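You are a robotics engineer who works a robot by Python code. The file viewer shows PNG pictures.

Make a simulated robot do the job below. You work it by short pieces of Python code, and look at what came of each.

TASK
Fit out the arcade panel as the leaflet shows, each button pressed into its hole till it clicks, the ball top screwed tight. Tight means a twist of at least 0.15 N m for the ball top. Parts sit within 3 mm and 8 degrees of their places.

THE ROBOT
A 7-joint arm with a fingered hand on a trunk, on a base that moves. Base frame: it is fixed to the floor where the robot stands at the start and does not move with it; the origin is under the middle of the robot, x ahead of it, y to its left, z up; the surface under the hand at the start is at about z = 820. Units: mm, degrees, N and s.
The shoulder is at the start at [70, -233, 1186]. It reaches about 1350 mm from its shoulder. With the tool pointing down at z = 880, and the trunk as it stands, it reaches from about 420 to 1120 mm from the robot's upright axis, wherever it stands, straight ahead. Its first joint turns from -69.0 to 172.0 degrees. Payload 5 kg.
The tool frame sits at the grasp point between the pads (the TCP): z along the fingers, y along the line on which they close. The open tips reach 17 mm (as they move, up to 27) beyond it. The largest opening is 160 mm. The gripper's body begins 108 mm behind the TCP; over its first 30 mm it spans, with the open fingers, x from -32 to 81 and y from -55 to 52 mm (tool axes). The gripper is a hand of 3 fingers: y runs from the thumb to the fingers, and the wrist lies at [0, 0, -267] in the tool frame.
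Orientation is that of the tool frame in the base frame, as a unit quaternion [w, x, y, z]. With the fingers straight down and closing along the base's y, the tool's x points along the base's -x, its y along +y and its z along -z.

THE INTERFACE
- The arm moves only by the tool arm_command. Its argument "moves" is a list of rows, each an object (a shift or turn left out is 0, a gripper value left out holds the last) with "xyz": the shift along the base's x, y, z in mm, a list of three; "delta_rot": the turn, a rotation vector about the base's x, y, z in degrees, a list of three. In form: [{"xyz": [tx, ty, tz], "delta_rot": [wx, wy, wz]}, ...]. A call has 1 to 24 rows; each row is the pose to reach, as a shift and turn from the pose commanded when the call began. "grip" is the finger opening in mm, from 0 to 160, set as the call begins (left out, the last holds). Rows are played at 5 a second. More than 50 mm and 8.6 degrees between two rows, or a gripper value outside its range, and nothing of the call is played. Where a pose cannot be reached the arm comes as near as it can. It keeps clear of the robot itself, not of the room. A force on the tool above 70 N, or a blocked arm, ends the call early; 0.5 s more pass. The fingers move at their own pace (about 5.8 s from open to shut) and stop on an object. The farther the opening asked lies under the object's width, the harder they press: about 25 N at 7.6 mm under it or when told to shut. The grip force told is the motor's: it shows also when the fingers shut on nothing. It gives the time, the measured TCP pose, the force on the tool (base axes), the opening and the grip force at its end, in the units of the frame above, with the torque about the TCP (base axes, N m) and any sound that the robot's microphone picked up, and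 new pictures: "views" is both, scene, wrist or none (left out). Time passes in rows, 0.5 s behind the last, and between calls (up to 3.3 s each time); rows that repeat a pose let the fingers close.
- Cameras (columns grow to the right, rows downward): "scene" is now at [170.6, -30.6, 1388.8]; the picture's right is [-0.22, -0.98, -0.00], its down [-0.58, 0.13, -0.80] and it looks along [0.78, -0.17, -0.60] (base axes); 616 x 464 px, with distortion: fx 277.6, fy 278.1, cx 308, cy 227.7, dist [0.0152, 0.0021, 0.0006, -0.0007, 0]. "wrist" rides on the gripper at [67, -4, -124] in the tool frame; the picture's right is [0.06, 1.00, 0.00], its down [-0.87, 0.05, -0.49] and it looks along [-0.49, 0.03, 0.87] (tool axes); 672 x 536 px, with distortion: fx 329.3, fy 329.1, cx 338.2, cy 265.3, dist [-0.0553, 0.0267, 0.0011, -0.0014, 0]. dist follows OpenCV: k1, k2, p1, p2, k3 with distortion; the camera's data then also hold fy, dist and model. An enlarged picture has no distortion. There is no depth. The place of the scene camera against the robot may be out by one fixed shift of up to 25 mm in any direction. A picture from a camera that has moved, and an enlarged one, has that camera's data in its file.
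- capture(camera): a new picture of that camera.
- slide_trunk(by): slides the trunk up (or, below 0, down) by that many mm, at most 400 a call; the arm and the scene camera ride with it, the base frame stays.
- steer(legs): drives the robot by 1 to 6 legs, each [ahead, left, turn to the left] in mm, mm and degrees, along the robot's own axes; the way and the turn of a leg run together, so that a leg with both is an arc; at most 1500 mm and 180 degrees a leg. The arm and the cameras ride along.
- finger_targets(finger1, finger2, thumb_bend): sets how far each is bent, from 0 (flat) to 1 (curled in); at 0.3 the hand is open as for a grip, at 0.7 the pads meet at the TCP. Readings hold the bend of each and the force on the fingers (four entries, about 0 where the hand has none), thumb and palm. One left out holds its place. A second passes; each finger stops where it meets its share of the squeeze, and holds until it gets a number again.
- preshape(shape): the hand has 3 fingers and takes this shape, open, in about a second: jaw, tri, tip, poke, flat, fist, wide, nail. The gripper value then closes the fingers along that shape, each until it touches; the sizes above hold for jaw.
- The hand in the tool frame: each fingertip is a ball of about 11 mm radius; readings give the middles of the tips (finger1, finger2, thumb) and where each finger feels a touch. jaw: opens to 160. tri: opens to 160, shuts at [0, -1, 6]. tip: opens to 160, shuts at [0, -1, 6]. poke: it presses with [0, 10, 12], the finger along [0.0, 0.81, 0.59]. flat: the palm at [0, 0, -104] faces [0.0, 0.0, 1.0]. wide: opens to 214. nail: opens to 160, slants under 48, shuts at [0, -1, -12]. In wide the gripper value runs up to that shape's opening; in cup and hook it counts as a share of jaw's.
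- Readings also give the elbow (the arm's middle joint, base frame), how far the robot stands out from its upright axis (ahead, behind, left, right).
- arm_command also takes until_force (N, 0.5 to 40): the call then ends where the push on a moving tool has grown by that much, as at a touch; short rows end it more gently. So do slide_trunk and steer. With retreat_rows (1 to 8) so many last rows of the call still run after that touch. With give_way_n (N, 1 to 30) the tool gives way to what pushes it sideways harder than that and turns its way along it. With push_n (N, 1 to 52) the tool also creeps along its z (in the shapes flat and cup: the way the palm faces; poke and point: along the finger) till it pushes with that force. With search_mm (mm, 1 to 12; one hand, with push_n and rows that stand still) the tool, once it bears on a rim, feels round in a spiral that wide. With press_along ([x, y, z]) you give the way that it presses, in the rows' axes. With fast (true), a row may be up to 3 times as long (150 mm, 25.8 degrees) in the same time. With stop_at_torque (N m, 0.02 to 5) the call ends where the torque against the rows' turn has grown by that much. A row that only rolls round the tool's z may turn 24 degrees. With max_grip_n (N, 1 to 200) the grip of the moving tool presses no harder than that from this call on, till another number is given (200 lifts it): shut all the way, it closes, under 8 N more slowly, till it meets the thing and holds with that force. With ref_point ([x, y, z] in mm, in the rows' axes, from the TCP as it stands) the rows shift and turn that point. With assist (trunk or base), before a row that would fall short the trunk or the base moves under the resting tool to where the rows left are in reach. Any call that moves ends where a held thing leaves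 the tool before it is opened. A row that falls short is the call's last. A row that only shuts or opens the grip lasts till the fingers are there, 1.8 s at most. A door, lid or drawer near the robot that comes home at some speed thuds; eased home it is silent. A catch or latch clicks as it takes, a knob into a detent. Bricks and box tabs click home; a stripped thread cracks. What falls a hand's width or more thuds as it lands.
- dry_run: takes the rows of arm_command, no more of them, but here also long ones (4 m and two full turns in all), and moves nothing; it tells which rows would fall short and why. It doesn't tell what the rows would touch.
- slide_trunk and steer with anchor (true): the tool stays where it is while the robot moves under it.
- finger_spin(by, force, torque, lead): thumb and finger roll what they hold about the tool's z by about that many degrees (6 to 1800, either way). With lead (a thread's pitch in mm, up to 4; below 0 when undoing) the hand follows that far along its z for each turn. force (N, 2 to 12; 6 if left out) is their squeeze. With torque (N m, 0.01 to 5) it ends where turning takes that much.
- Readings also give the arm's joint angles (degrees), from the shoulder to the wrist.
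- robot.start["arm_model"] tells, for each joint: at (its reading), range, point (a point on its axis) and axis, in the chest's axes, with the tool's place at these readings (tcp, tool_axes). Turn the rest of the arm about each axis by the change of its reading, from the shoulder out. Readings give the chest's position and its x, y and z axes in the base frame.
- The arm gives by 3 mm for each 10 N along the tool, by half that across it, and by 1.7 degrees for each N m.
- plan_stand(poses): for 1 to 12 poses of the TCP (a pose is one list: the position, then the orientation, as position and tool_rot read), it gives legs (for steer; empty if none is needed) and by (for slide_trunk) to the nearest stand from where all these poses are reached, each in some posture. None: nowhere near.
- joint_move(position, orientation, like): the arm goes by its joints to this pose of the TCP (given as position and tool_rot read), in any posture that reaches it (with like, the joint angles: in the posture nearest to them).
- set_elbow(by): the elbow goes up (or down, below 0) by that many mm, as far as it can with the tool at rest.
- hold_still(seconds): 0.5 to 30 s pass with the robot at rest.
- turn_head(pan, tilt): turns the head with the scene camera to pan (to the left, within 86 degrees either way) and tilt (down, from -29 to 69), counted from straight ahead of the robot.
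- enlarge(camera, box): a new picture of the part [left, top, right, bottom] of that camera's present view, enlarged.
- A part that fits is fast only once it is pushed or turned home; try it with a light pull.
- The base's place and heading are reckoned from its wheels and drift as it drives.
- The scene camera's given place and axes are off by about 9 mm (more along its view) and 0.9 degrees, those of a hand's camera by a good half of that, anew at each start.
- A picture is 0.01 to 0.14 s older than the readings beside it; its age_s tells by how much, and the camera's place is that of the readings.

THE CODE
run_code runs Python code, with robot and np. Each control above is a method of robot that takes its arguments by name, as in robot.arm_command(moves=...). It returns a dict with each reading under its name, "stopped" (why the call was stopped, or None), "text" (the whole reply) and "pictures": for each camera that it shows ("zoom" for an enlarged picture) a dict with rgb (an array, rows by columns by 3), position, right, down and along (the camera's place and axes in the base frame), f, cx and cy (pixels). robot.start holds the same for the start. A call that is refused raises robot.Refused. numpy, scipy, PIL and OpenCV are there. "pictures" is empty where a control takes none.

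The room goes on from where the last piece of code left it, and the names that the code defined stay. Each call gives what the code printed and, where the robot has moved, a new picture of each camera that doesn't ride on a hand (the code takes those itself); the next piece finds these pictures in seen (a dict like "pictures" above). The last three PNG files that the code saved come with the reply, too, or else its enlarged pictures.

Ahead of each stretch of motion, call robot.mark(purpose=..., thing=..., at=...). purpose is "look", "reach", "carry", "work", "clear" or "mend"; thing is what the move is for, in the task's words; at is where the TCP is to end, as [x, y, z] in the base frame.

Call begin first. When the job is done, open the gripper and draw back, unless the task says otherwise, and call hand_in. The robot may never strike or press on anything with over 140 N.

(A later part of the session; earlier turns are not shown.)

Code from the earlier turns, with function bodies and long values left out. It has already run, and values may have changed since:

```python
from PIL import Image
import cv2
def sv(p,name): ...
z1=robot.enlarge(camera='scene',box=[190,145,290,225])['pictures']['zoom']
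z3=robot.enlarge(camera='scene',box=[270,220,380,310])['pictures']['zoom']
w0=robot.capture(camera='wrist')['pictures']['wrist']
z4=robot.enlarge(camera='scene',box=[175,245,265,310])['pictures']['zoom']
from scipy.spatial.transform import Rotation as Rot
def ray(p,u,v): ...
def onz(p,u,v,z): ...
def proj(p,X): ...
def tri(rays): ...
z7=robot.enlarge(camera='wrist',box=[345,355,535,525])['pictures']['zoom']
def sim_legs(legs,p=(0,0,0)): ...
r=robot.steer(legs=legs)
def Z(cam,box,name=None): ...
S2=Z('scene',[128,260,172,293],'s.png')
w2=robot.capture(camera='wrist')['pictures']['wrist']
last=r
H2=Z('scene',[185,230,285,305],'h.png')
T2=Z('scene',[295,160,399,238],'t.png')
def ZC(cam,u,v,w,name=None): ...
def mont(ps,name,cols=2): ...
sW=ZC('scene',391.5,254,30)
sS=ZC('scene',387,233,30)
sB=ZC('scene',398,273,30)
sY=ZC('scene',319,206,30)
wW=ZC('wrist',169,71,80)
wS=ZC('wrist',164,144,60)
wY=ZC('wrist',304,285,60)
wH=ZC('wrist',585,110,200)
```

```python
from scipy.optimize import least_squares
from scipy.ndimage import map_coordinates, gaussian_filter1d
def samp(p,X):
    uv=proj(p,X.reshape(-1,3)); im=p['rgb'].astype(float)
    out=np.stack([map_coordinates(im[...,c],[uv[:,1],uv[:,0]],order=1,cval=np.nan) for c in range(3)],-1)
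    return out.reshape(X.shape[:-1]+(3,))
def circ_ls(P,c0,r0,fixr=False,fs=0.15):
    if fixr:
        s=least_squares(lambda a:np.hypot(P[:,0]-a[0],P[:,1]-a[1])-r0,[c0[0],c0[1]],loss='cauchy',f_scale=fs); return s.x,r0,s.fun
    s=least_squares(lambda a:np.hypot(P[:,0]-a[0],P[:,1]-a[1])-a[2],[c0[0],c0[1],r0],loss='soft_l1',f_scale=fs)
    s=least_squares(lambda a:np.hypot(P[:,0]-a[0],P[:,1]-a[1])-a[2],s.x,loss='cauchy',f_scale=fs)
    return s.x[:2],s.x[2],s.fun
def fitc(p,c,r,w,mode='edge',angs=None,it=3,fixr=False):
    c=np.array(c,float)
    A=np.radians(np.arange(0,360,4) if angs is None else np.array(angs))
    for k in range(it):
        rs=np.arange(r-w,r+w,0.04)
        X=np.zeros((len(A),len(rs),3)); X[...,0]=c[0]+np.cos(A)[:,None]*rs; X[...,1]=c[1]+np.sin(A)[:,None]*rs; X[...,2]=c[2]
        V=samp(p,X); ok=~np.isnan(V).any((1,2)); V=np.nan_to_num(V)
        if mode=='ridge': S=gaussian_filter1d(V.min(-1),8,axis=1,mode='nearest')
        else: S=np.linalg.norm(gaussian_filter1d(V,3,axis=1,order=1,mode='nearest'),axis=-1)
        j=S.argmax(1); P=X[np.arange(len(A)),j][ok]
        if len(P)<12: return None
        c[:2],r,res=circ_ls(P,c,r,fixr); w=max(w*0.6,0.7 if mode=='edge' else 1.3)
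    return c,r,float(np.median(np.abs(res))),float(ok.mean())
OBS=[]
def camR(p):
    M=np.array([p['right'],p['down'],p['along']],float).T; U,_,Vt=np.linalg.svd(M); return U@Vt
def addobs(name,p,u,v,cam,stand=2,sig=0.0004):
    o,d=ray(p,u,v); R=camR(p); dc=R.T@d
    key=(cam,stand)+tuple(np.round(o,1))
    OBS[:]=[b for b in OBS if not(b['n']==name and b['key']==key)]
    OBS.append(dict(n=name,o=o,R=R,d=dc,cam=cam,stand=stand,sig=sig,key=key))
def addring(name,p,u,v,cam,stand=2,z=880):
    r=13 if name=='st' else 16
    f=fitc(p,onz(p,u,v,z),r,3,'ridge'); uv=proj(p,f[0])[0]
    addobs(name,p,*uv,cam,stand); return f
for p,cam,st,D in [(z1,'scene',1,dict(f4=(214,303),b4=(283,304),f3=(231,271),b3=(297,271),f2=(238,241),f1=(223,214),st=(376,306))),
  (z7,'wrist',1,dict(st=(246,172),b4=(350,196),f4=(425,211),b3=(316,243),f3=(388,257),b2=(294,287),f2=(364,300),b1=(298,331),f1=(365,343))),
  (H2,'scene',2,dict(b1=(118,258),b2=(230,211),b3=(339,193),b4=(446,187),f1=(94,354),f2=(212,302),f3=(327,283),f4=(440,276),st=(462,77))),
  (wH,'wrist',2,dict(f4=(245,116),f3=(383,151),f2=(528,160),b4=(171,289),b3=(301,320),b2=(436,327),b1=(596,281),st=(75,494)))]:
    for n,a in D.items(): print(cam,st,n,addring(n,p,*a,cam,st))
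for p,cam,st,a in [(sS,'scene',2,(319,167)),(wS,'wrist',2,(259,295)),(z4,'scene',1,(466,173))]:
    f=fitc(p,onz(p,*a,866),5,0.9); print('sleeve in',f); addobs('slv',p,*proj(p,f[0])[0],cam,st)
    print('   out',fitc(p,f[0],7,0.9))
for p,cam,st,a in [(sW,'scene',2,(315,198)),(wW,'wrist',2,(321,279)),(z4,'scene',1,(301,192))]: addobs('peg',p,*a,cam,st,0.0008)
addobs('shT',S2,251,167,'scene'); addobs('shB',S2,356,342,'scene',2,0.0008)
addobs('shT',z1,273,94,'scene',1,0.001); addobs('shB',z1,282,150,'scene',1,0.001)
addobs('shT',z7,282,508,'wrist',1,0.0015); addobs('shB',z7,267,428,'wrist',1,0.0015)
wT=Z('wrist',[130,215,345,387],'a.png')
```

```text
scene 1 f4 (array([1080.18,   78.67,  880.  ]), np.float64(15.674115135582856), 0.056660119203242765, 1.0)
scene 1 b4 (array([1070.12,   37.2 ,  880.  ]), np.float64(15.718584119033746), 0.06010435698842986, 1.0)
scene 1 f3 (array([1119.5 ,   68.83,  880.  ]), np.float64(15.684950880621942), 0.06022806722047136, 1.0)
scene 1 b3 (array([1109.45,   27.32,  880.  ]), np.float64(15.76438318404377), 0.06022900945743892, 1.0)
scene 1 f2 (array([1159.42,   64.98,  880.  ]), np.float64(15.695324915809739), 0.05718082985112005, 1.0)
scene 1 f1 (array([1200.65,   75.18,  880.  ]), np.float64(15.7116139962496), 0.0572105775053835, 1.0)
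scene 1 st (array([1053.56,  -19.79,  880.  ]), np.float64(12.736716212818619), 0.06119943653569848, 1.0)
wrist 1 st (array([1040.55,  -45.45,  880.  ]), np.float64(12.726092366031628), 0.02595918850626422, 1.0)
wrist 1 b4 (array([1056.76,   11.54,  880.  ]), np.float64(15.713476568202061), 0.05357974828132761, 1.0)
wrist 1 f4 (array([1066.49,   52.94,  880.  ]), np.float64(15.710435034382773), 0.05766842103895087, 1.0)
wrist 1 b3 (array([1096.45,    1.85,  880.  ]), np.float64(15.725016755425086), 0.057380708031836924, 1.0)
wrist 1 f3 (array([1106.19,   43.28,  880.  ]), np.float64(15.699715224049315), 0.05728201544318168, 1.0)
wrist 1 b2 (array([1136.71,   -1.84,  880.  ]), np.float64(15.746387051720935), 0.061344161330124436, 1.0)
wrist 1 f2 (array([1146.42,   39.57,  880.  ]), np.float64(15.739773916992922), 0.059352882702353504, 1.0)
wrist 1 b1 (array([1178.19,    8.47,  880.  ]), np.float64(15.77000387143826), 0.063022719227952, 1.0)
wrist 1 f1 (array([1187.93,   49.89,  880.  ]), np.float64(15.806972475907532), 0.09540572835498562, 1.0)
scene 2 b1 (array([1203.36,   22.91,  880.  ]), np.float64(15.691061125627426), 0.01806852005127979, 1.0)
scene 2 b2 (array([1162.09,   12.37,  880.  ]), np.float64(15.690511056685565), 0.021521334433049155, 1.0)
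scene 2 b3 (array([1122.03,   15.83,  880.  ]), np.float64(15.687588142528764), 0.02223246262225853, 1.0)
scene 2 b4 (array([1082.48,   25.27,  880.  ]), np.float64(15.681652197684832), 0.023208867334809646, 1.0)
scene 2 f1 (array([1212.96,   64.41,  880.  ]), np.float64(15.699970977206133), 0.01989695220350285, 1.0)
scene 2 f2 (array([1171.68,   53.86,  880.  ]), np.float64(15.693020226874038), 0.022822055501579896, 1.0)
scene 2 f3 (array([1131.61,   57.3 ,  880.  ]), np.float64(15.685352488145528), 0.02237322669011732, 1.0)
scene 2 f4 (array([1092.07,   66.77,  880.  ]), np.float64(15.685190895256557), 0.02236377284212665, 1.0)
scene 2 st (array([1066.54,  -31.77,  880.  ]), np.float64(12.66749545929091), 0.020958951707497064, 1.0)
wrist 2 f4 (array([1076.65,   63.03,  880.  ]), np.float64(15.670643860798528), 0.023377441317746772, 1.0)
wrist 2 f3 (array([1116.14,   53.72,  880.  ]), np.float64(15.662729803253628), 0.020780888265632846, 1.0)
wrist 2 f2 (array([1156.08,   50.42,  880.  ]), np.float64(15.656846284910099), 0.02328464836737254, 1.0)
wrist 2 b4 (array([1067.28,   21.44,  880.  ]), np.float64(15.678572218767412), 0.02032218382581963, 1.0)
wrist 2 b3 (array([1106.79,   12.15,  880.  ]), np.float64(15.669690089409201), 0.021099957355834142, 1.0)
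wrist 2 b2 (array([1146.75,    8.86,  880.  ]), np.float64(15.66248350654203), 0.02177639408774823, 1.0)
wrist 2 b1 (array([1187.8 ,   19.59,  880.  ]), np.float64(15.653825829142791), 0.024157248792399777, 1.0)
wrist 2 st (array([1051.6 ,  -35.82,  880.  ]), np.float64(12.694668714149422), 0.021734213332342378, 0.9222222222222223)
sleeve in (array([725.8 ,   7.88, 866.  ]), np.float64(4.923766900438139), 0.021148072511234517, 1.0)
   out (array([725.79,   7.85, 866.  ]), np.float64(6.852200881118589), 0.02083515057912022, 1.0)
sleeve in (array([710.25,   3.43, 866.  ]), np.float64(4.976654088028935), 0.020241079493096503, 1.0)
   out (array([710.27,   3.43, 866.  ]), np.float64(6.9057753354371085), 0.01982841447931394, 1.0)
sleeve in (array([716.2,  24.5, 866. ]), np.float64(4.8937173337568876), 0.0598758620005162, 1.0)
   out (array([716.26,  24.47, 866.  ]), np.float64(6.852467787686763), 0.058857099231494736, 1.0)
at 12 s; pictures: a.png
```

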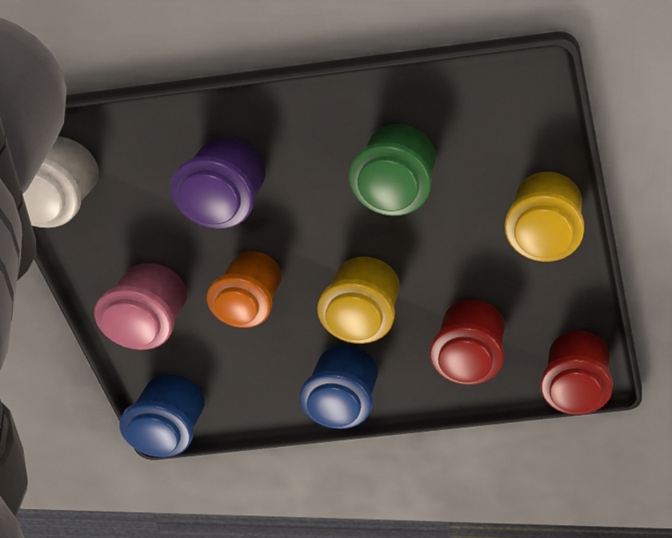

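```python
for p,cam,st,D in [(T2,'scene',2,dict(redA=(81,166),redB=(176,171),yelA=(145,255),grn=(272,261),yelB=(270,183),bluA=(266,128),org=(359,174),pur=(400,231),pnk=(433,152),bluB=(395,91),wht=(523,212))),
 (wT,'wrist',2,dict(yelA=(545,228),grn=(390,180),pur=(212,193),pnk=(136,318),org=(240,301),yelB=(356,311),redB=(467,354),redA=(577,385),bluA=(337,400),bluB=(156,429))),
 (z3,'scene',1,dict(yelA=(198,77),redA=(335,52),redB=(324,105),grn=(175,148),yelB=(300,161),bluA=(397,171),pur=(206,238),org=(310,225),pnk=(349,289),bluB=(478,281),wht=(229,341)))]:
    for n,a in D.items(): addobs(n,p,*a,cam,st,0.0012)
HOLES=['b1','b2','b3','b4','f1','f2','f3','f4','st']
BTN=['redA','redB','yelA','grn','yelB','bluA','pur','pnk','bluB','wht']
HEAD={1:-0.1,2:-95.6}
PT={}; CAL=np.zeros(18)
def corr(o,R,cam,stand,c):
    if cam=='wrist':
        o2=o+R@c[0:3]; R2=R@Rot.from_rotvec(np.radians(c[3:6])).as_matrix()
    else:
        o2=o+R@c[6:9]; R2=R@Rot.from_rotvec(np.radians(c[9:12])).as_matrix()
    if stand==1:
        Q=Rot.from_rotvec(np.radians([c[15],c[16],c[14]])).as_matrix(); m=np.array([900,0,850.])
        o2=Q@(o2-m)+m+np.array([c[12],c[13],c[17]]); R2=Q@R2
    return o2,R2
EXTRA=[]
def BA(verbose=True):
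    global CAL
    names=sorted({b['n'] for b in OBS})
    for n in names:
        if n not in PT:
            b=[b for b in OBS if b['n']==n][-1]; d=b['R']@b['d']; PT[n]=b['o']+d*(860-b['o'][2])/d[2]
    ix={n:i for i,n in enumerate(names)}
    pri=np.array([3,3,4,.4,.4,.4,15,15,15,.7,.7,.7,20,20,1,.05,.05,1.])
    groups={}
    for b in OBS: groups.setdefault(b['key'],[]).append(b)
    G=[(g[0],np.array([ix[b['n']] for b in g]),np.array([b['d'] for b in g]),np.array([b['sig'] for b in g]),g) for g in groups.values()]
    nG=len(G); nP=len(names)
    def f(x,detail=False):
        c=x[:18]; P=x[18:18+3*nP].reshape(-1,3); E=x[18+3*nP:].reshape(-1,6)
        res=[c/pri,(E/np.array([.15,.15,.15,.04,.04,.04])).ravel()]
        for k,(b,ii,d,sg,g) in enumerate(G):
            o,R=corr(b['o'],b['R'],b['cam'],b['stand'],c)
            o=o+E[k,:3]; R=R@Rot.from_rotvec(np.radians(E[k,3:])).as_matrix()
            v=(P[ii]-o)@R; L=np.linalg.norm(v,axis=1,keepdims=True); e=v/L-d
            res.append((e/sg[:,None]).ravel())
            if detail: print(b['key'][:2],b['o'],E[k],' '.join('%s:%.2f'%(q['n'],np.linalg.norm(a)*l[0]) for q,a,l in zip(g,e,L)))
        g=lambda n:P[ix[n]]
        zs=np.array([g(n)[2] for n in HOLES+['shB']]); res.append((zs-zs.mean())/0.05)
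        zs=np.array([g(n)[2] for n in BTN]); res.append((zs-zs.mean())/0.1)
        res.append((g('shT')-g('shB'))[:2]/0.1)
        for ex in EXTRA: res.append(np.atleast_1d(ex(g,c)))
        return np.concatenate(res)
    x0=np.concatenate([CAL]+[PT[n] for n in names]+[np.zeros(6*nG)])
    s=least_squares(f,x0,loss='soft_l1',x_scale='jac')
    CAL=s.x[:18]; C=np.sqrt(np.diag(np.linalg.pinv(s.jac.T@s.jac)))
    for n in names: PT[n]=s.x[18+3*ix[n]:21+3*ix[n]]
    print('cal',CAL,'\nsd',C[:18])
    if verbose:
        f(s.x,True)
        for n in names: print(n,PT[n],C[18+3*ix[n]:21+3*ix[n]])
def fix(p,cam):
    o,R=corr(np.array(p['position'],float),camR(p),cam,2,CAL); q=dict(p); q['position']=o; q['right'],q['down'],q['along']=R.T; return q
BA()
```

```text
cal [  0.07   0.35  -3.91   0.12   0.3   -0.16   8.98  20.76 -59.16   0.22
  -0.    -0.53 -24.49 -26.39   0.92  -0.01  -0.01   1.92] 
sd [ 2.95  3.    6.38  0.11  0.23  0.36  5.43  7.91 15.93  0.1   0.51  0.28
 12.35 11.01  0.08  0.05  0.05  1.62]
('scene', 1) [ 170.6  -30.6 1388.8] [-0.05 -0.04 -0.02 -0.04  0.32 -0.01] f4:0.25 b4:0.69 f3:0.20 b3:0.59 f2:0.44 f1:0.92 st:1.89 slv:0.23 peg:1.11 shT:0.86 shB:1.47 yelA:0.73 redA:0.32 redB:0.22 grn:0.55 yelB:0.26 bluA:0.60 pur:0.51 org:0.20 pnk:0.28 bluB:0.64 wht:0.13
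('wrist', 1) [ 603.2 -188.7 1210.8] [ 0.05  0.04  0.04 -0.03  0.02  0.02] st:0.53 b4:0.28 f4:0.31 b3:0.13 f3:0.15 b2:0.11 f2:0.17 b1:0.24 f1:0.28 shT:1.31 shB:0.48
('scene', 2) [1097.   473.6 1377.5] [ 0.03 -0.05  0.02  0.04 -0.32  0.01] b1:0.20 b2:0.09 b3:0.06 b4:0.19 f1:0.07 f2:0.10 f3:0.04 f4:0.14 st:0.26 slv:0.85 peg:1.03 shT:0.04 shB:0.32 redA:1.18 redB:0.49 yelA:1.24 grn:0.73 yelB:0.48 bluA:0.72 org:0.54 pur:0.55 pnk:1.08 bluB:0.82 wht:0.25
('wrist', 2) [ 894.9   53.1 1211. ] [-0.03  0.05 -0.04  0.03 -0.01 -0.02] f4:0.07 f3:0.06 f2:0.09 b4:0.05 b3:0.02 b2:0.02 b1:0.10 st:0.12 slv:0.10 peg:0.01 yelA:0.18 grn:0.06 pur:0.09 pnk:0.31 org:0.08 yelB:0.18 redB:0.08 redA:0.18 bluA:0.14 bluB:0.41
b1 [1229.22   19.5   839.21] [10.81  4.99 14.11]
b2 [1182.52    6.99  839.21] [ 9.41  5.   14.11]
b3 [1137.02   10.48  839.21] [ 8.07  4.83 14.11]
b4 [1092.02   20.77  839.21] [ 6.79  4.6  14.11]
bluA [ 720.9  -313.21  810.79] [ 7.1  12.92 15.19]
bluB [ 620.43 -330.53  810.79] [ 9.92 13.49 15.19]
f1 [1239.49   66.98  839.21] [11.13  4.7  14.11]
f2 [1192.91   54.31  839.21] [ 9.73  4.59 14.11]
f3 [1147.41   57.77  839.21] [ 8.39  4.45 14.11]
f4 [1102.43   68.06  839.21] [ 7.09  4.31 14.11]
grn [ 769.61 -179.81  810.78] [ 5.51  9.03 15.19]
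org [ 684.36 -247.07  810.81] [ 7.92 11.01 15.23]
peg [713.01  72.42 808.91] [ 6.73  4.36 15.19]
pnk [ 629.61 -256.    810.78] [ 9.51 11.3  15.19]
pur [ 685.54 -184.16  810.79] [ 7.77  9.22 15.19]
redA [ 848.46 -307.11  810.78] [ 4.45 12.72 15.19]
redB [ 793.17 -284.44  810.78] [ 5.29 12.05 15.19]
shB [1348.1    23.7   839.21] [14.45  5.41 14.11]
shT [1348.1    23.69  887.05] [14.45  5.41 12.73]
slv [690.51  -0.6  829.15] [ 7.41  4.94 14.63]
st [1074.51  -44.34  839.21] [ 6.32  5.65 14.1 ]
wht [ 604.57 -180.87  810.78] [10.16  9.24 15.19]
yelA [ 839.34 -208.31  810.78] [ 4.17  9.82 15.19]
yelB [ 741.07 -255.03  810.79] [ 6.42 11.2  15.19]
at 12 s; pictures: none, as the robot has not moved
```

```python
OBS[:]=[b for b in OBS if b['stand']==2]; PT.clear(); CAL=np.zeros(18)
cp=robot.capture(camera='wrist'); print(cp['text'])
def q2R(q): return Rot.from_quat([q[1],q[2],q[3],q[0]])
def Rdown(yaw):  # yaw: heading that the hand faces (tool x points back from it)
    return Rot.from_euler('z',yaw,degrees=True)*Rot.from_quat([0,1,0,0])
def pos(): return np.array(last['position'],float)
def rot(): return q2R(last['tool_rot'])
def show(r=None,full=False):
    r=r or last
    skip=('elbow','trunk','robot x','stands','chest','head pan','shape') if not full else ()
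    print(' | '.join(l for l in r['text'].split('\n') if not l.startswith(skip)))
def cmd(**k):
    global last
    last=robot.arm_command(**k); return last
def mkpath(pts,blend):
    pts=[np.array(p,float) for p in pts]; out=[pts[0]]
    for i in range(1,len(pts)-1):
        a,b,c=pts[i-1:i+2]; la=np.linalg.norm(b-a); lc=np.linalg.norm(c-b)
        bl=blend[i-1] if hasattr(blend,'__len__') else blend
        b1,b2=bl if hasattr(bl,'__len__') else (bl,bl)
        p=b+(a-b)/la*min(b1,la*(0.999 if i==1 else .5)); q=b+(c-b)/lc*min(b2,lc*(0.999 if i==len(pts)-2 else .5))
        out+=[(1-t)**2*p+2*t*(1-t)*b+t*t*q for t in np.linspace(0,1,15)]
    out.append(pts[-1]); return np.array(out)
def rows_to(pts,R=None,step=42,blend=40,nmin=2,rspan=(0,1)):
    p0=pos(); P=mkpath([p0]+list(pts),blend)
    s=np.r_[0,np.cumsum(np.linalg.norm(np.diff(P,axis=0),axis=1))]; L=s[-1]
    rv=np.zeros(3) if R is None else np.degrees((R*rot().inv()).as_rotvec())
    for n in range(nmin,25):
        k=np.arange(n); v=np.minimum(1,np.minimum((k+0.8)/3,(n-k-0.4)/3)); u=np.cumsum(v)/v.sum()
        ur=np.clip((u-rspan[0])/(rspan[1]-rspan[0]),0,1)
        if v.max()/v.sum()*L<=step and np.diff(np.r_[0,ur]).max()*np.linalg.norm(rv)<=8: break
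    return [dict(xyz=[float(np.interp(a*L,s,P[:,i])-p0[i]) for i in range(3)],delta_rot=[float(x) for x in rv*b]) for a,b in zip(u,ur)]
def go(pts,R=None,step=42,blend=40,nmin=2,rspan=(0,1),hold=0,**k):
    rows=rows_to(pts,R,step,blend,nmin,rspan); rows+=[rows[-1]]*min(hold,24-len(rows))
    return cmd(moves=rows,**k)
if 'position' in cp: last=cp
YAW=-95.5; R0=Rdown(YAW)
print(R0.as_quat(), rot().as_quat())
def dry(pts,R=R0):
    rv=np.degrees((R*rot().inv()).as_rotvec())
    print(robot.dry_run(moves=[dict(xyz=[float(a) for a in np.array(p)-pos()],delta_rot=[float(a) for a in rv]) for p in pts])['text'])
dry([[730,66,940],[730,66,855],[730,66,980],[1293,23,980],[1293,23,900],[1293,23,980],[750,125,950],[750,125,855],[750,125,950],[640,-290,900],[640,-290,855]])
print(onz(wW,340,265,846))
```

```text
taken
[0.74 0.67 0.   0.  ] [0.74 0.67 0.   0.  ]
every row is in reach
fingertips at the last pose, as now bent (base frame): [[733.0, -282.0, 851.0], [730.0, -312.0, 851.0], [550.0, -280.0, 852.0]]
[732.64  70.25 846.  ]
at 12 s; pictures: scene
```

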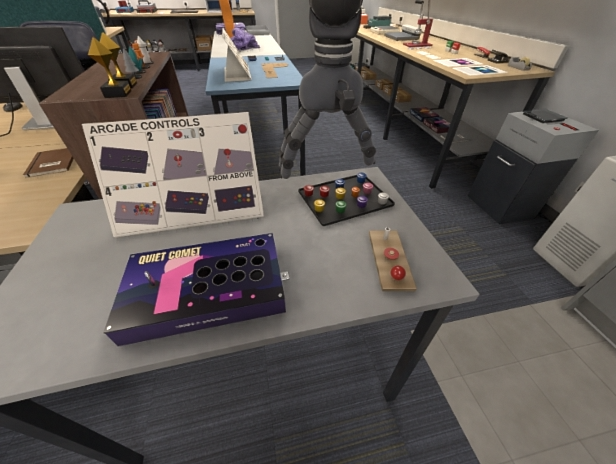

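```python
robot.mark(purpose='reach',thing='dust washer',at=[732,70,860])
go([[732,70,990],[732,70,925]],R0,step=30,blend=60,grip=56,views='wrist'); show(full=True)
w3=last['pictures']['wrist']; sv(w3,'w.png')
def camtool(p): return rot().inv().apply(np.array(p['position'])-pos()), rot().inv().apply(np.array([p['right'],p['down'],p['along']]))*100
print(camtool(w3))
```

```text
t: 15.5 | position: [732.2, 71.6, 927.3] | tool_rot: [0.001, 0.74, 0.673, 0.001] | force: [0.5, -0.1, -0.2] | moment: [-0.01, 0.02, 0.01] | finger_gap: 56.6 | grasp_force: 0.1 | shape: jaw | bend: [0.56, 0.56, 0.56] | finger forces: [0.0, 0.0, 0.0, 0.0, 0.0, 0.0] | fingertips: [[15.3, 38.3, 6.1], [-15.7, 38.0, 6.4], [0.7, -39.3, 4.5]] | joint angles: [130.7, 55.5, -128.7, 126.6, -74.3, 15.1, 65.6] | elbow: [431.0, 358.3, 1389.8] | joints allow a turn about the tool's z of: [100.0, -230.0] | trunk travel left (down, up): [-576.0, 364.0] | robot x, y, heading: [1141.0, 635.6, -95.6] | stands out: [659.0, 280.0, 280.0, 781.0] | chest position: [1133.8, 630.7, 1186.1] | chest axes: [[-0.0954, -0.9954, -0.0034], [0.9954, -0.0955, 0.0049], [-0.0052, -0.0029, 1.0]] | head pan, tilt: [-11.9, 42.1]
(array([  66.62,   -1.76, -124.8 ]), array([[  6.14,  99.82,   0.22],
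       [-86.99,   5.45, -49.03],
       [-48.94,   2.82,  87.16]]))
at 16 s; pictures: scene, w.png
```

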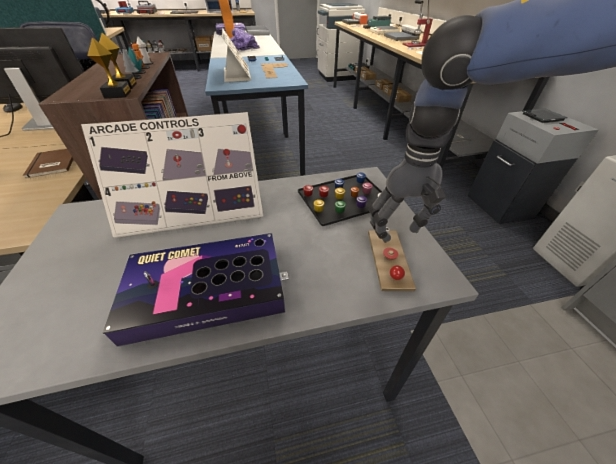

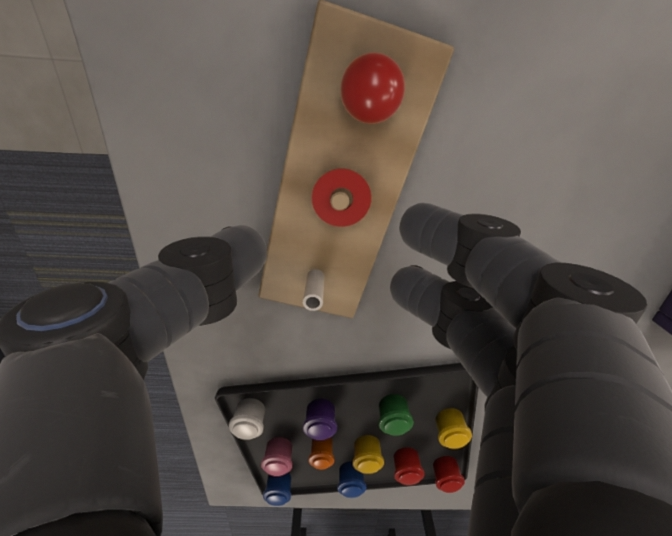

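```python
def still(s=0.5):
    global last
    last=robot.hold_still(seconds=s); return last
w3b=robot.capture(camera='wrist')['pictures']['wrist']
print(w3['position'],w3b['position'],w3['along']*100,w3b['along']*100)
still(); show()
w3c=robot.capture(camera='wrist')['pictures']['wrist']; print(w3c['position'],camtool(w3c))
aW=ZC('wrist',341,198,90); aS=ZC('wrist',314,292,70); aB=ZC('wrist',372,88,110); aT=Z('wrist',[215,330,485,535])
mont([aW,aS,aB,aT],'a.png')
aF=Z('wrist',[190,130,480,361],'b.png')
sF=Z('scene',[350,190,450,265],'c.png')
```

```text
[ 736.4  138.1 1052.1] [ 736.4  138.1 1052.1] [ -1.58 -49.   -87.16] [ -1.58 -49.   -87.16]
t: 16.0 | position: [732.1, 71.5, 927.1] | tool_rot: [0.001, 0.74, 0.673, 0.001] | force: [-1.0, -0.7, -0.6] | mean force: [-0.19, 0.05, 0.09] | moment: [0.0, -0.01, -0.01] | finger_gap: 56.6 | grasp_force: 0.0 | bend: [0.56, 0.56, 0.56] | finger forces: [0.1, 0.1, 0.0, 0.0, 0.1, 0.0] | fingertips: [[15.3, 38.3, 6.1], [-15.7, 38.0, 6.4], [0.7, -39.3, 4.5]] | joint angles: [130.7, 55.5, -128.7, 126.5, -74.3, 15.1, 65.5]
[ 736.2  138.  1052. ] (array([  66.61,   -1.86, -124.9 ]), array([[  6.1 ,  99.81,   0.2 ],
       [-87.01,   5.42, -48.99],
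       [-48.9 ,   2.81,  87.18]]))
at 16 s; pictures: scene, a.png, b.png, c.png
```

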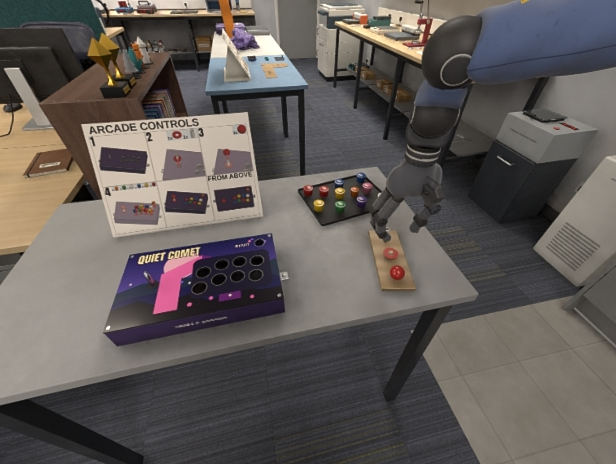

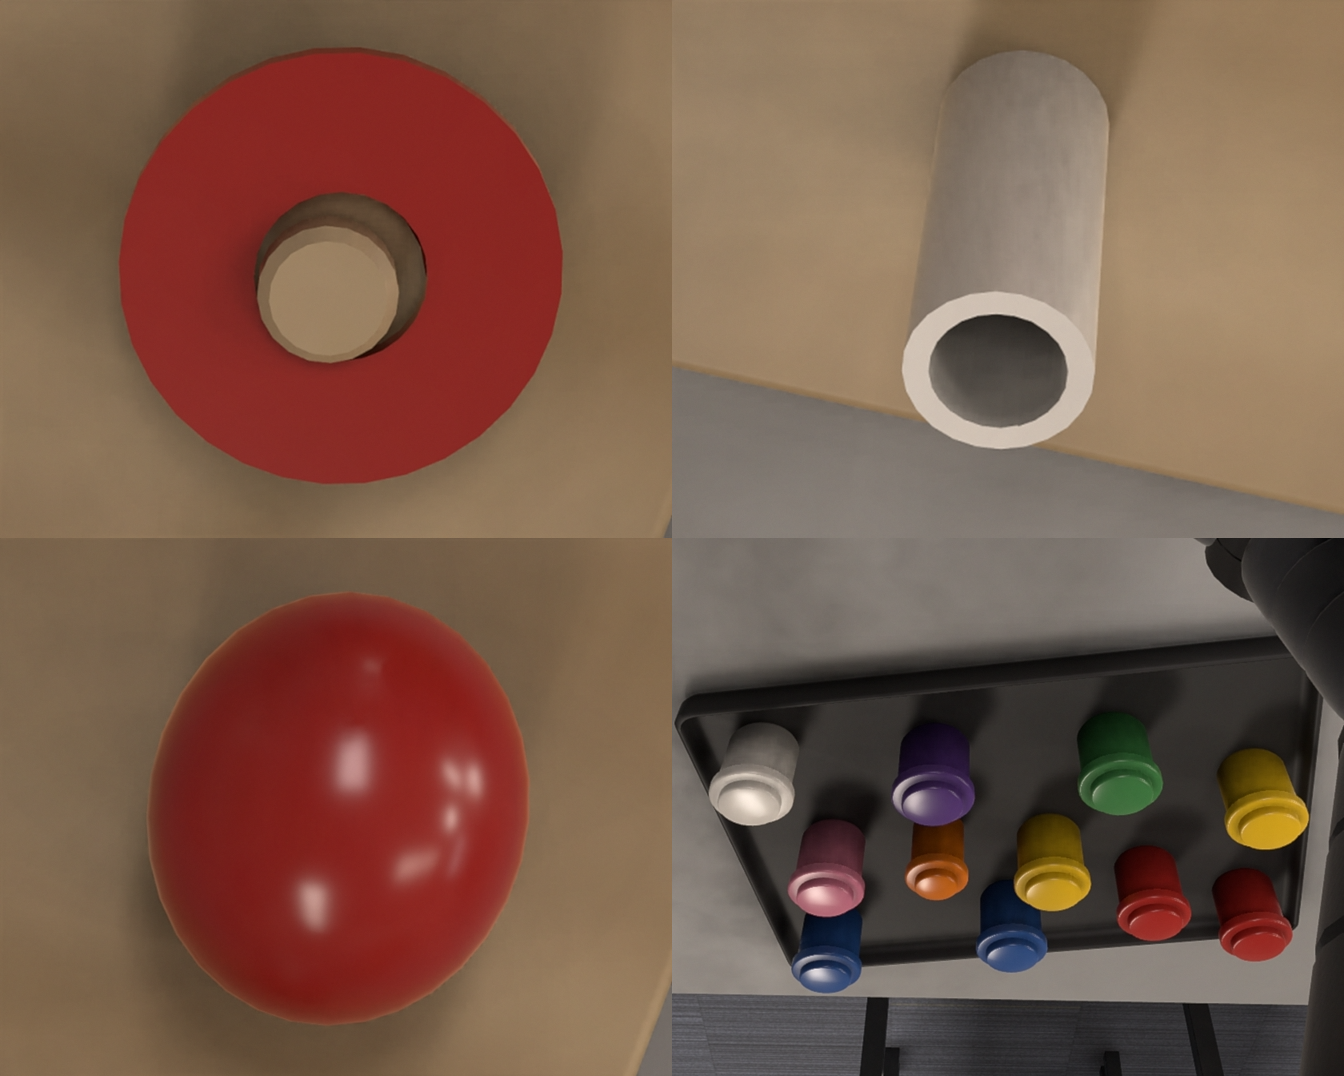

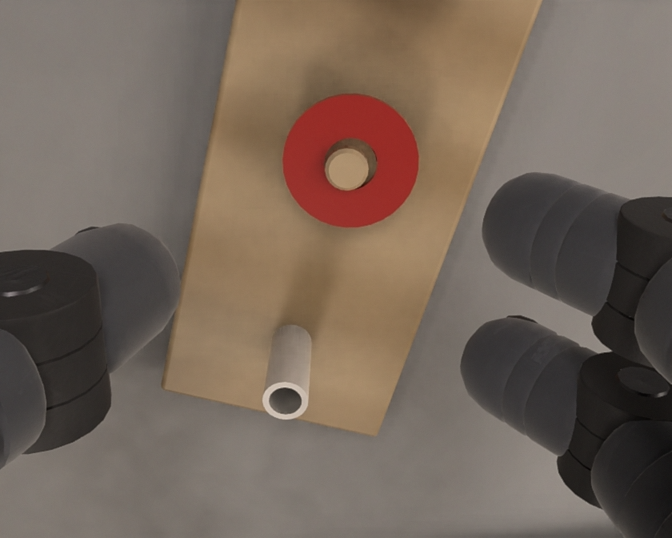

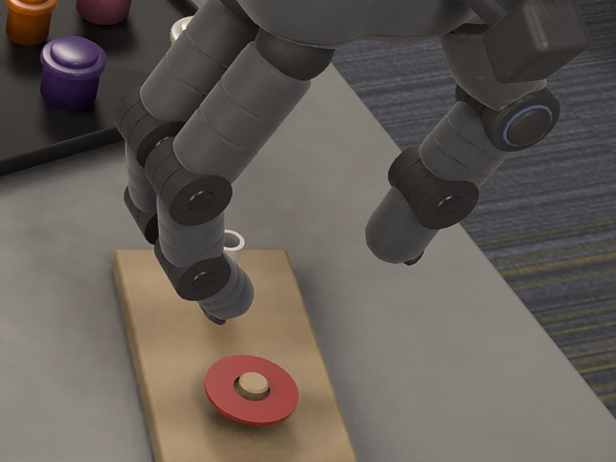

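```python
def fits(p,u,v,L,r,w,angs=None,it=3,dbg=None):
    # sphere silhouette: returns direction, sin(angular radius); angs: 0=right, 90=down in picture
    o,d=ray(p,u,v); A=np.radians(np.arange(0,360,4) if angs is None else np.array(angs))
    for k in range(it):
        e1=np.array(p['right'])-d*(d@p['right']); e1/=np.linalg.norm(e1); e2=np.cross(d,e1)
        rs=np.arange(r-w,r+w,0.04); a=np.cos(A)[:,None]*rs; b=np.sin(A)[:,None]*rs
        X=o+d*L+a[...,None]*e1+b[...,None]*e2
        V=samp(p,X); ok=~np.isnan(V).any((1,2)); V=np.nan_to_num(V)
        S=np.linalg.norm(gaussian_filter1d(V,3,axis=1,order=1,mode='nearest'),axis=-1); j=S.argmax(1); I=np.arange(len(A))
        P=np.stack([a[I,j],b[I,j]],1)[ok]
        c,r,res=circ_ls(P,[0,0],r,fs=0.1); XX=X[I,j][ok]
        d=d*L+c[0]*e1+c[1]*e2; d/=np.linalg.norm(d); w=max(w*.6,.6)
    if dbg is not None:
        for q in proj(p,XX): cv2.circle(dbg,(int(q[0]),int(q[1])),1,(0,255,0),-1)
    return d,r/np.hypot(r,L),float(np.median(np.abs(res)))
im=aF['rgb'].copy(); TIPS=[]
for (u,v,L,an),ft in zip([(537,225,150,range(95,280,4)),(508,363,165,range(125,290,4)),(124,277,150,range(-90,45,4))],last['fingertips']):
    d,s,e=fits(aF,u,v,L,11,2,an,dbg=im); o=aF['position']
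    Lk=np.linalg.norm(pos()+rot().apply(ft)-o)
    print(rot().inv().apply(o+d*Lk-pos()),ft,'r',s*Lk,e); TIPS.append((rot().inv().apply(d),s))
Image.fromarray(im).save('a.png')
f=fitc(aS,onz(aS,326,370,866),5,0.9); print(f,fitc(aS,f[0],7,.9)); addobs('slv',aS,*proj(aS,f[0])[0],'wrist')
for p,cam,a in [(aW,'wrist',(341,267)),(wW,'wrist',(340,265)),(sW,'scene',(309,217))]:
    c=onz(p,*a,846); h=np.degrees(np.arctan2(*(c-p['position'])[1::-1]))
    f=fitc(p,c,19,1.5,angs=np.arange(h-95,h+95,3)); print('washer',f,fitc(p,f[0],7.3,.6,angs=np.arange(h+90,h+270,3))); addobs('wsh',p,*proj(p,f[0])[0],cam)
addobs('peg',aW,327,298,'wrist',2,0.0008)
for p,cam,a,L in [(aB,'wrist',(338,275),205),(sB,'scene',(309,229),730)]:
    d,s,e=fits(p,*a,L,17.5,2); print('ball',17.5/s,p['position']+d*17.5/s,e); addobs('ball',p,*proj(p,p['position']+d*L)[0],cam)
for n,a in dict(wht=(81,256),pur=(261,256),grn=(448,245),yelA=(594,280),pnk=(155,347),org=(265,337),yelB=(380,341),redB=(482,372),redA=(584,393),bluA=(339,404),bluB=(154,424)).items(): addobs(n,aT,*a,'wrist',2,0.002)
BA()
```

```text
[14.31 38.01  5.8 ] [15.3, 38.3, 6.1] r 10.551413907953698 0.07890405215608887
[-16.6   38.33   5.73] [-15.7, 38.0, 6.4] r 10.652467304689559 0.0459945749354036
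[ -2.22 -42.77   1.9 ] [0.7, -39.3, 4.5] r 13.694302486706587 0.1165440377078042
(array([714.34,   4.45, 866.  ]), np.float64(4.998644646211627), 0.020214134728110178, 1.0) (array([714.35,   4.46, 866.  ]), np.float64(6.933976980097696), 0.019653385476540386, 1.0)
washer (array([736.35,  71.39, 846.  ]), np.float64(19.272688902821454), 0.02027365563216854, 1.0) (array([736.38,  71.4 , 846.  ]), np.float64(7.535971654698023), 0.020664179604392707, 1.0)
washer (array([732.28,  69.85, 846.  ]), np.float64(19.19521991105611), 0.019886083062813142, 1.0) (array([732.33,  69.88, 846.  ]), np.float64(7.459862978486912), 0.02019697323844616, 1.0)
washer (array([747.77,  73.9 , 846.  ]), np.float64(19.13065904452038), 0.021335781767366058, 1.0) (array([747.68,  73.82, 846.  ]), np.float64(7.478184339560604), 0.02248927322269134, 1.0)
ball 203.30008571840764 [755.11 134.45 849.61] 0.0796444014299027
ball 708.1447913740782 [767.45 137.18 848.65] 0.040260574552721806
cal [ 0.31 -0.23 -0.29 -0.17 -0.24  1.    6.1  -5.75  7.98  0.16  0.49  0.57
  0.    0.    0.   -0.    0.    0.  ] 
sd [ 2.98  2.97  3.92  0.17  0.17  0.16  4.02  3.6   4.08  0.2   0.24  0.16
 20.   20.    1.    0.05  0.05  1.  ]
('scene', 2) [1097.   473.6 1377.5] [-0. -0. -0.  0.  0.  0.] b1:0.10 b2:0.07 b3:0.01 b4:0.05 f1:0.00 f2:0.02 f3:0.04 f4:0.10 st:0.04 slv:0.16 peg:0.28 shT:0.07 shB:0.31 redA:0.32 redB:0.41 yelA:0.43 grn:0.45 yelB:0.22 bluA:0.11 org:0.22 pur:0.65 pnk:0.38 bluB:0.96 wht:0.41 wsh:0.07 ball:0.12
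('wrist', 2) [ 894.9   53.1 1211. ] [ 0.03  0.01 -0.02  0.03  0.01 -0.  ] f4:0.04 f3:0.02 f2:0.01 b4:0.02 b3:0.00 b2:0.03 b1:0.05 st:0.01 slv:0.07 peg:0.09 yelA:0.11 grn:0.22 pur:0.28 pnk:0.15 org:0.06 yelB:0.18 redB:0.19 redA:0.25 bluA:0.16 bluB:0.32 wsh:0.03
('wrist', 2) [ 736.2  138.  1052. ] [-0.03 -0.01  0.02 -0.03 -0.01  0.01] slv:0.04 wsh:0.01 peg:0.04 ball:0.01 wht:0.15 pur:0.40 grn:0.34 yelA:0.23 pnk:0.43 org:0.16 yelB:0.43 redB:0.66 redA:0.91 bluA:0.80 bluB:1.11
b1 [1188.8    14.13  882.07] [3.34 3.73 3.88]
b2 [1147.51    4.14  882.07] [3.28 3.68 3.88]
b3 [1107.58    8.13  882.06] [3.23 3.63 3.88]
b4 [1068.24   18.09  882.06] [3.17 3.57 3.88]
ball [756.21 133.7  850.62] [3.03 3.29 3.83]
bluA [ 732.81 -274.15  851.2 ] [3.54 3.59 3.94]
bluB [ 642.64 -287.44  851.2 ] [3.68 3.61 3.94]
f1 [1198.79   55.42  882.06] [3.31 3.69 3.88]
f2 [1157.53   45.46  882.06] [3.27 3.67 3.88]
f3 [1117.61   49.44  882.06] [3.22 3.61 3.88]
f4 [1078.28   59.39  882.06] [3.16 3.56 3.88]
grn [ 779.47 -155.56  851.21] [3.3  3.42 3.94]
org [ 702.29 -213.29  852.17] [3.46 3.65 4.14]
peg [735.23  70.87 851.59] [3.05 3.32 3.86]
pnk [ 652.86 -220.72  851.2 ] [3.51 3.48 3.94]
pur [ 704.41 -157.92  851.21] [3.34 3.41 3.94]
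redA [ 847.13 -271.15  851.2 ] [3.47 3.65 3.94]
redB [ 798.23 -249.63  851.21] [3.45 3.57 3.94]
shB [1293.3    14.92  882.06] [3.48 3.91 3.88]
shT [1293.29   14.91  924.34] [3.48 3.91 3.95]
slv [713.54   6.46 869.27] [3.08 3.33 3.81]
st [1051.64  -38.74  882.06] [3.19 3.61 3.88]
wht [ 632.58 -153.94  851.2 ] [3.42 3.56 3.94]
wsh [736.44  71.81 849.1 ] [3.05 3.31 3.83]
yelA [ 840.96 -182.55  851.21] [3.33 3.48 3.94]
yelB [ 752.2  -222.19  851.2 ] [3.42 3.5  3.94]
at 16 s; pictures: a.png
```

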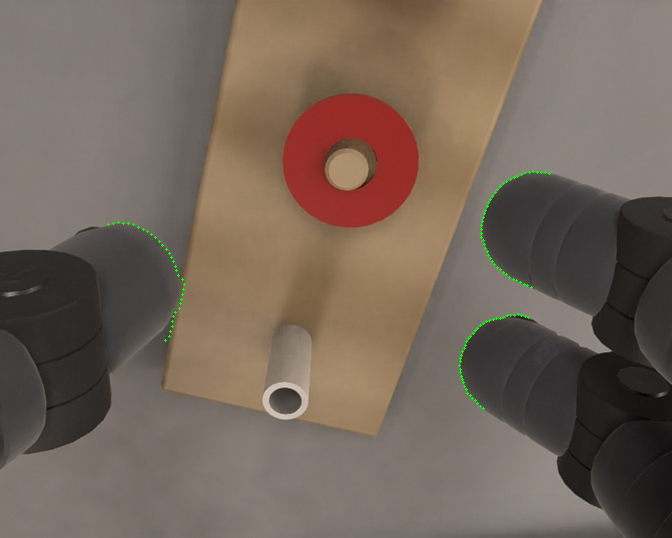

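```python
RC0=rot().inv().as_matrix()@camR(w3c)
TIPOBS=[]
im=aF['rgb'].copy(); im2=w2['rgb'].copy(); im0=w0['rgb'].copy()
for p,dbg,u,v,L,r,an,X,sg in [(aF,im,537,225,150,10.6,range(105,270,4),[15,38.2,6.2],.15),(aF,im,508,363,160,10.6,range(130,275,4),[-15,38.2,6.2],.15),(aF,im,121,282,152,11.8,range(-85,5,3),[0,-39.3,4.5],.2),
   (w2,im2,541,232,170,10.6,range(150,300,5),[15,90.1,6.5],.4),(w2,im2,517,291,180,10.6,range(160,280,5),[-15,90.1,6.5],.4),(w2,im2,123,245,170,11.8,range(-130,-10,5),[0,-92.5,4.4],.4)]:
    d,s,e=fits(p,u,v,L,r,1.2,an,dbg=dbg); dc=camR(p).T@d; TIPOBS.append((dc,np.array(X,float),sg,s))
def f(x):
    R=RC0@Rot.from_rotvec(np.radians(x[3:])).as_matrix()
    res=[(x[:3]-[66,-3.3,-125.5])/3,x[3:]/0.4]
    for dc,X,sg,s in TIPOBS: res.append(np.cross(X-x[:3],R@dc)/sg)
    return np.concatenate(res)
s=least_squares(f,[66,-3,-125,0,0,0]); print(s.x,np.sqrt(np.diag(np.linalg.inv(s.jac.T@s.jac))))
TC=s.x[:3]; RC=RC0@Rot.from_rotvec(np.radians(s.x[3:])).as_matrix()
for dc,X,sg,ss in TIPOBS: L=np.linalg.norm(X-TC); print(TC+RC@dc*L,X,ss*L)
mont([im,im2],'a.png')
```

```text
[  66.54    0.94 -119.69   -0.22   -0.5     0.59] [0.75 0.69 0.49 0.34 0.25 0.11]
[15.12 38.43  6.18] [15.  38.2  6.2] 10.19109775500337
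[-14.84  38.33   6.26] [-15.   38.2   6.2] 10.224059782553258
[ -0.86 -40.24   3.73] [  0.  -39.3   4.5] 13.598082077915533
[15.1  90.21  6.46] [15.  90.1  6.5] 11.201652132019172
[-15.14  89.13   7.09] [-15.   90.1   6.5] 10.055197467387298
[  1.42 -90.57   6.57] [  0.  -92.5   4.4] 10.421069573994883
at 16 s; pictures: a.png
```

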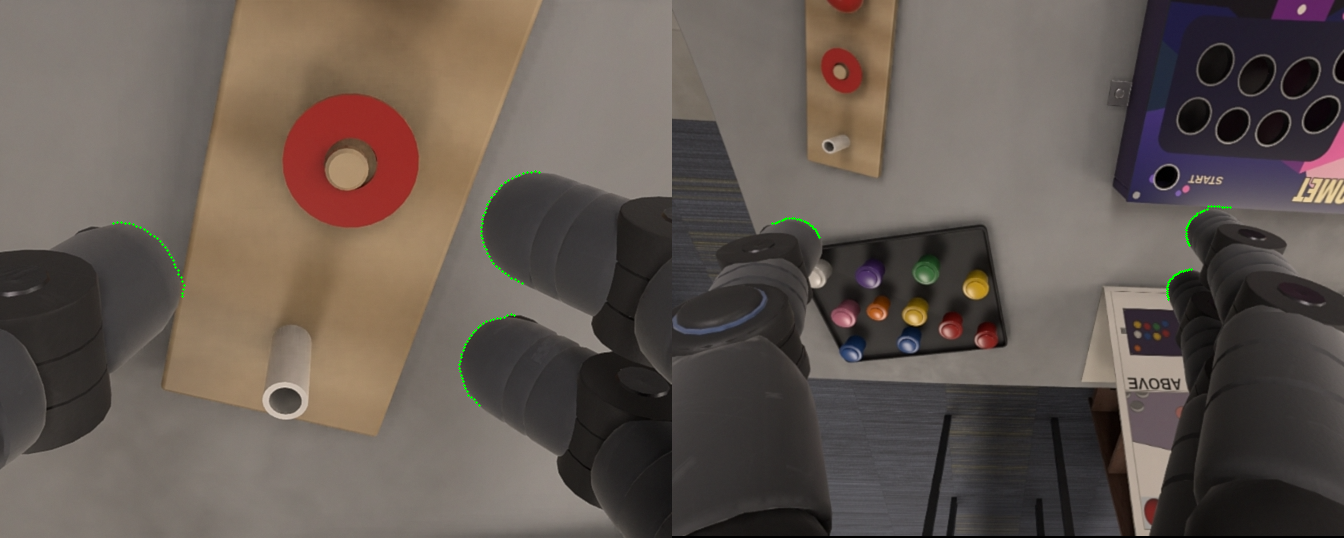

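```python
t1=ZC('wrist',424,227,70); t2=ZC('wrist',412,287,70); t3=ZC('wrist',240,251,76)
u1=ZC('scene',387,237.5,18); u3=ZC('scene',414,228,18); uW=ZC('scene',391,253.5,30); uB=ZC('scene',397.5,272.5,30); uH=Z('scene',[185,230,285,305]); uS=Z('scene',[128,260,172,293])
def br(p,g=2.0): return np.clip(p['rgb']*g,0,255).astype(np.uint8)
mont([br(t1),br(t2),br(t3),br(u1),br(u3),uS['rgb']],'a.png',3)
print(u1['position'],u1['along']*100,sW['position'],sW['along']*100)
```

```text
[1094.7  474.7 1377.6] [-21.83 -70.62 -67.35] [1097.   473.6 1377.5] [-21.91 -70.58 -67.37]
at 16 s; pictures: none, as the robot has not moved
```

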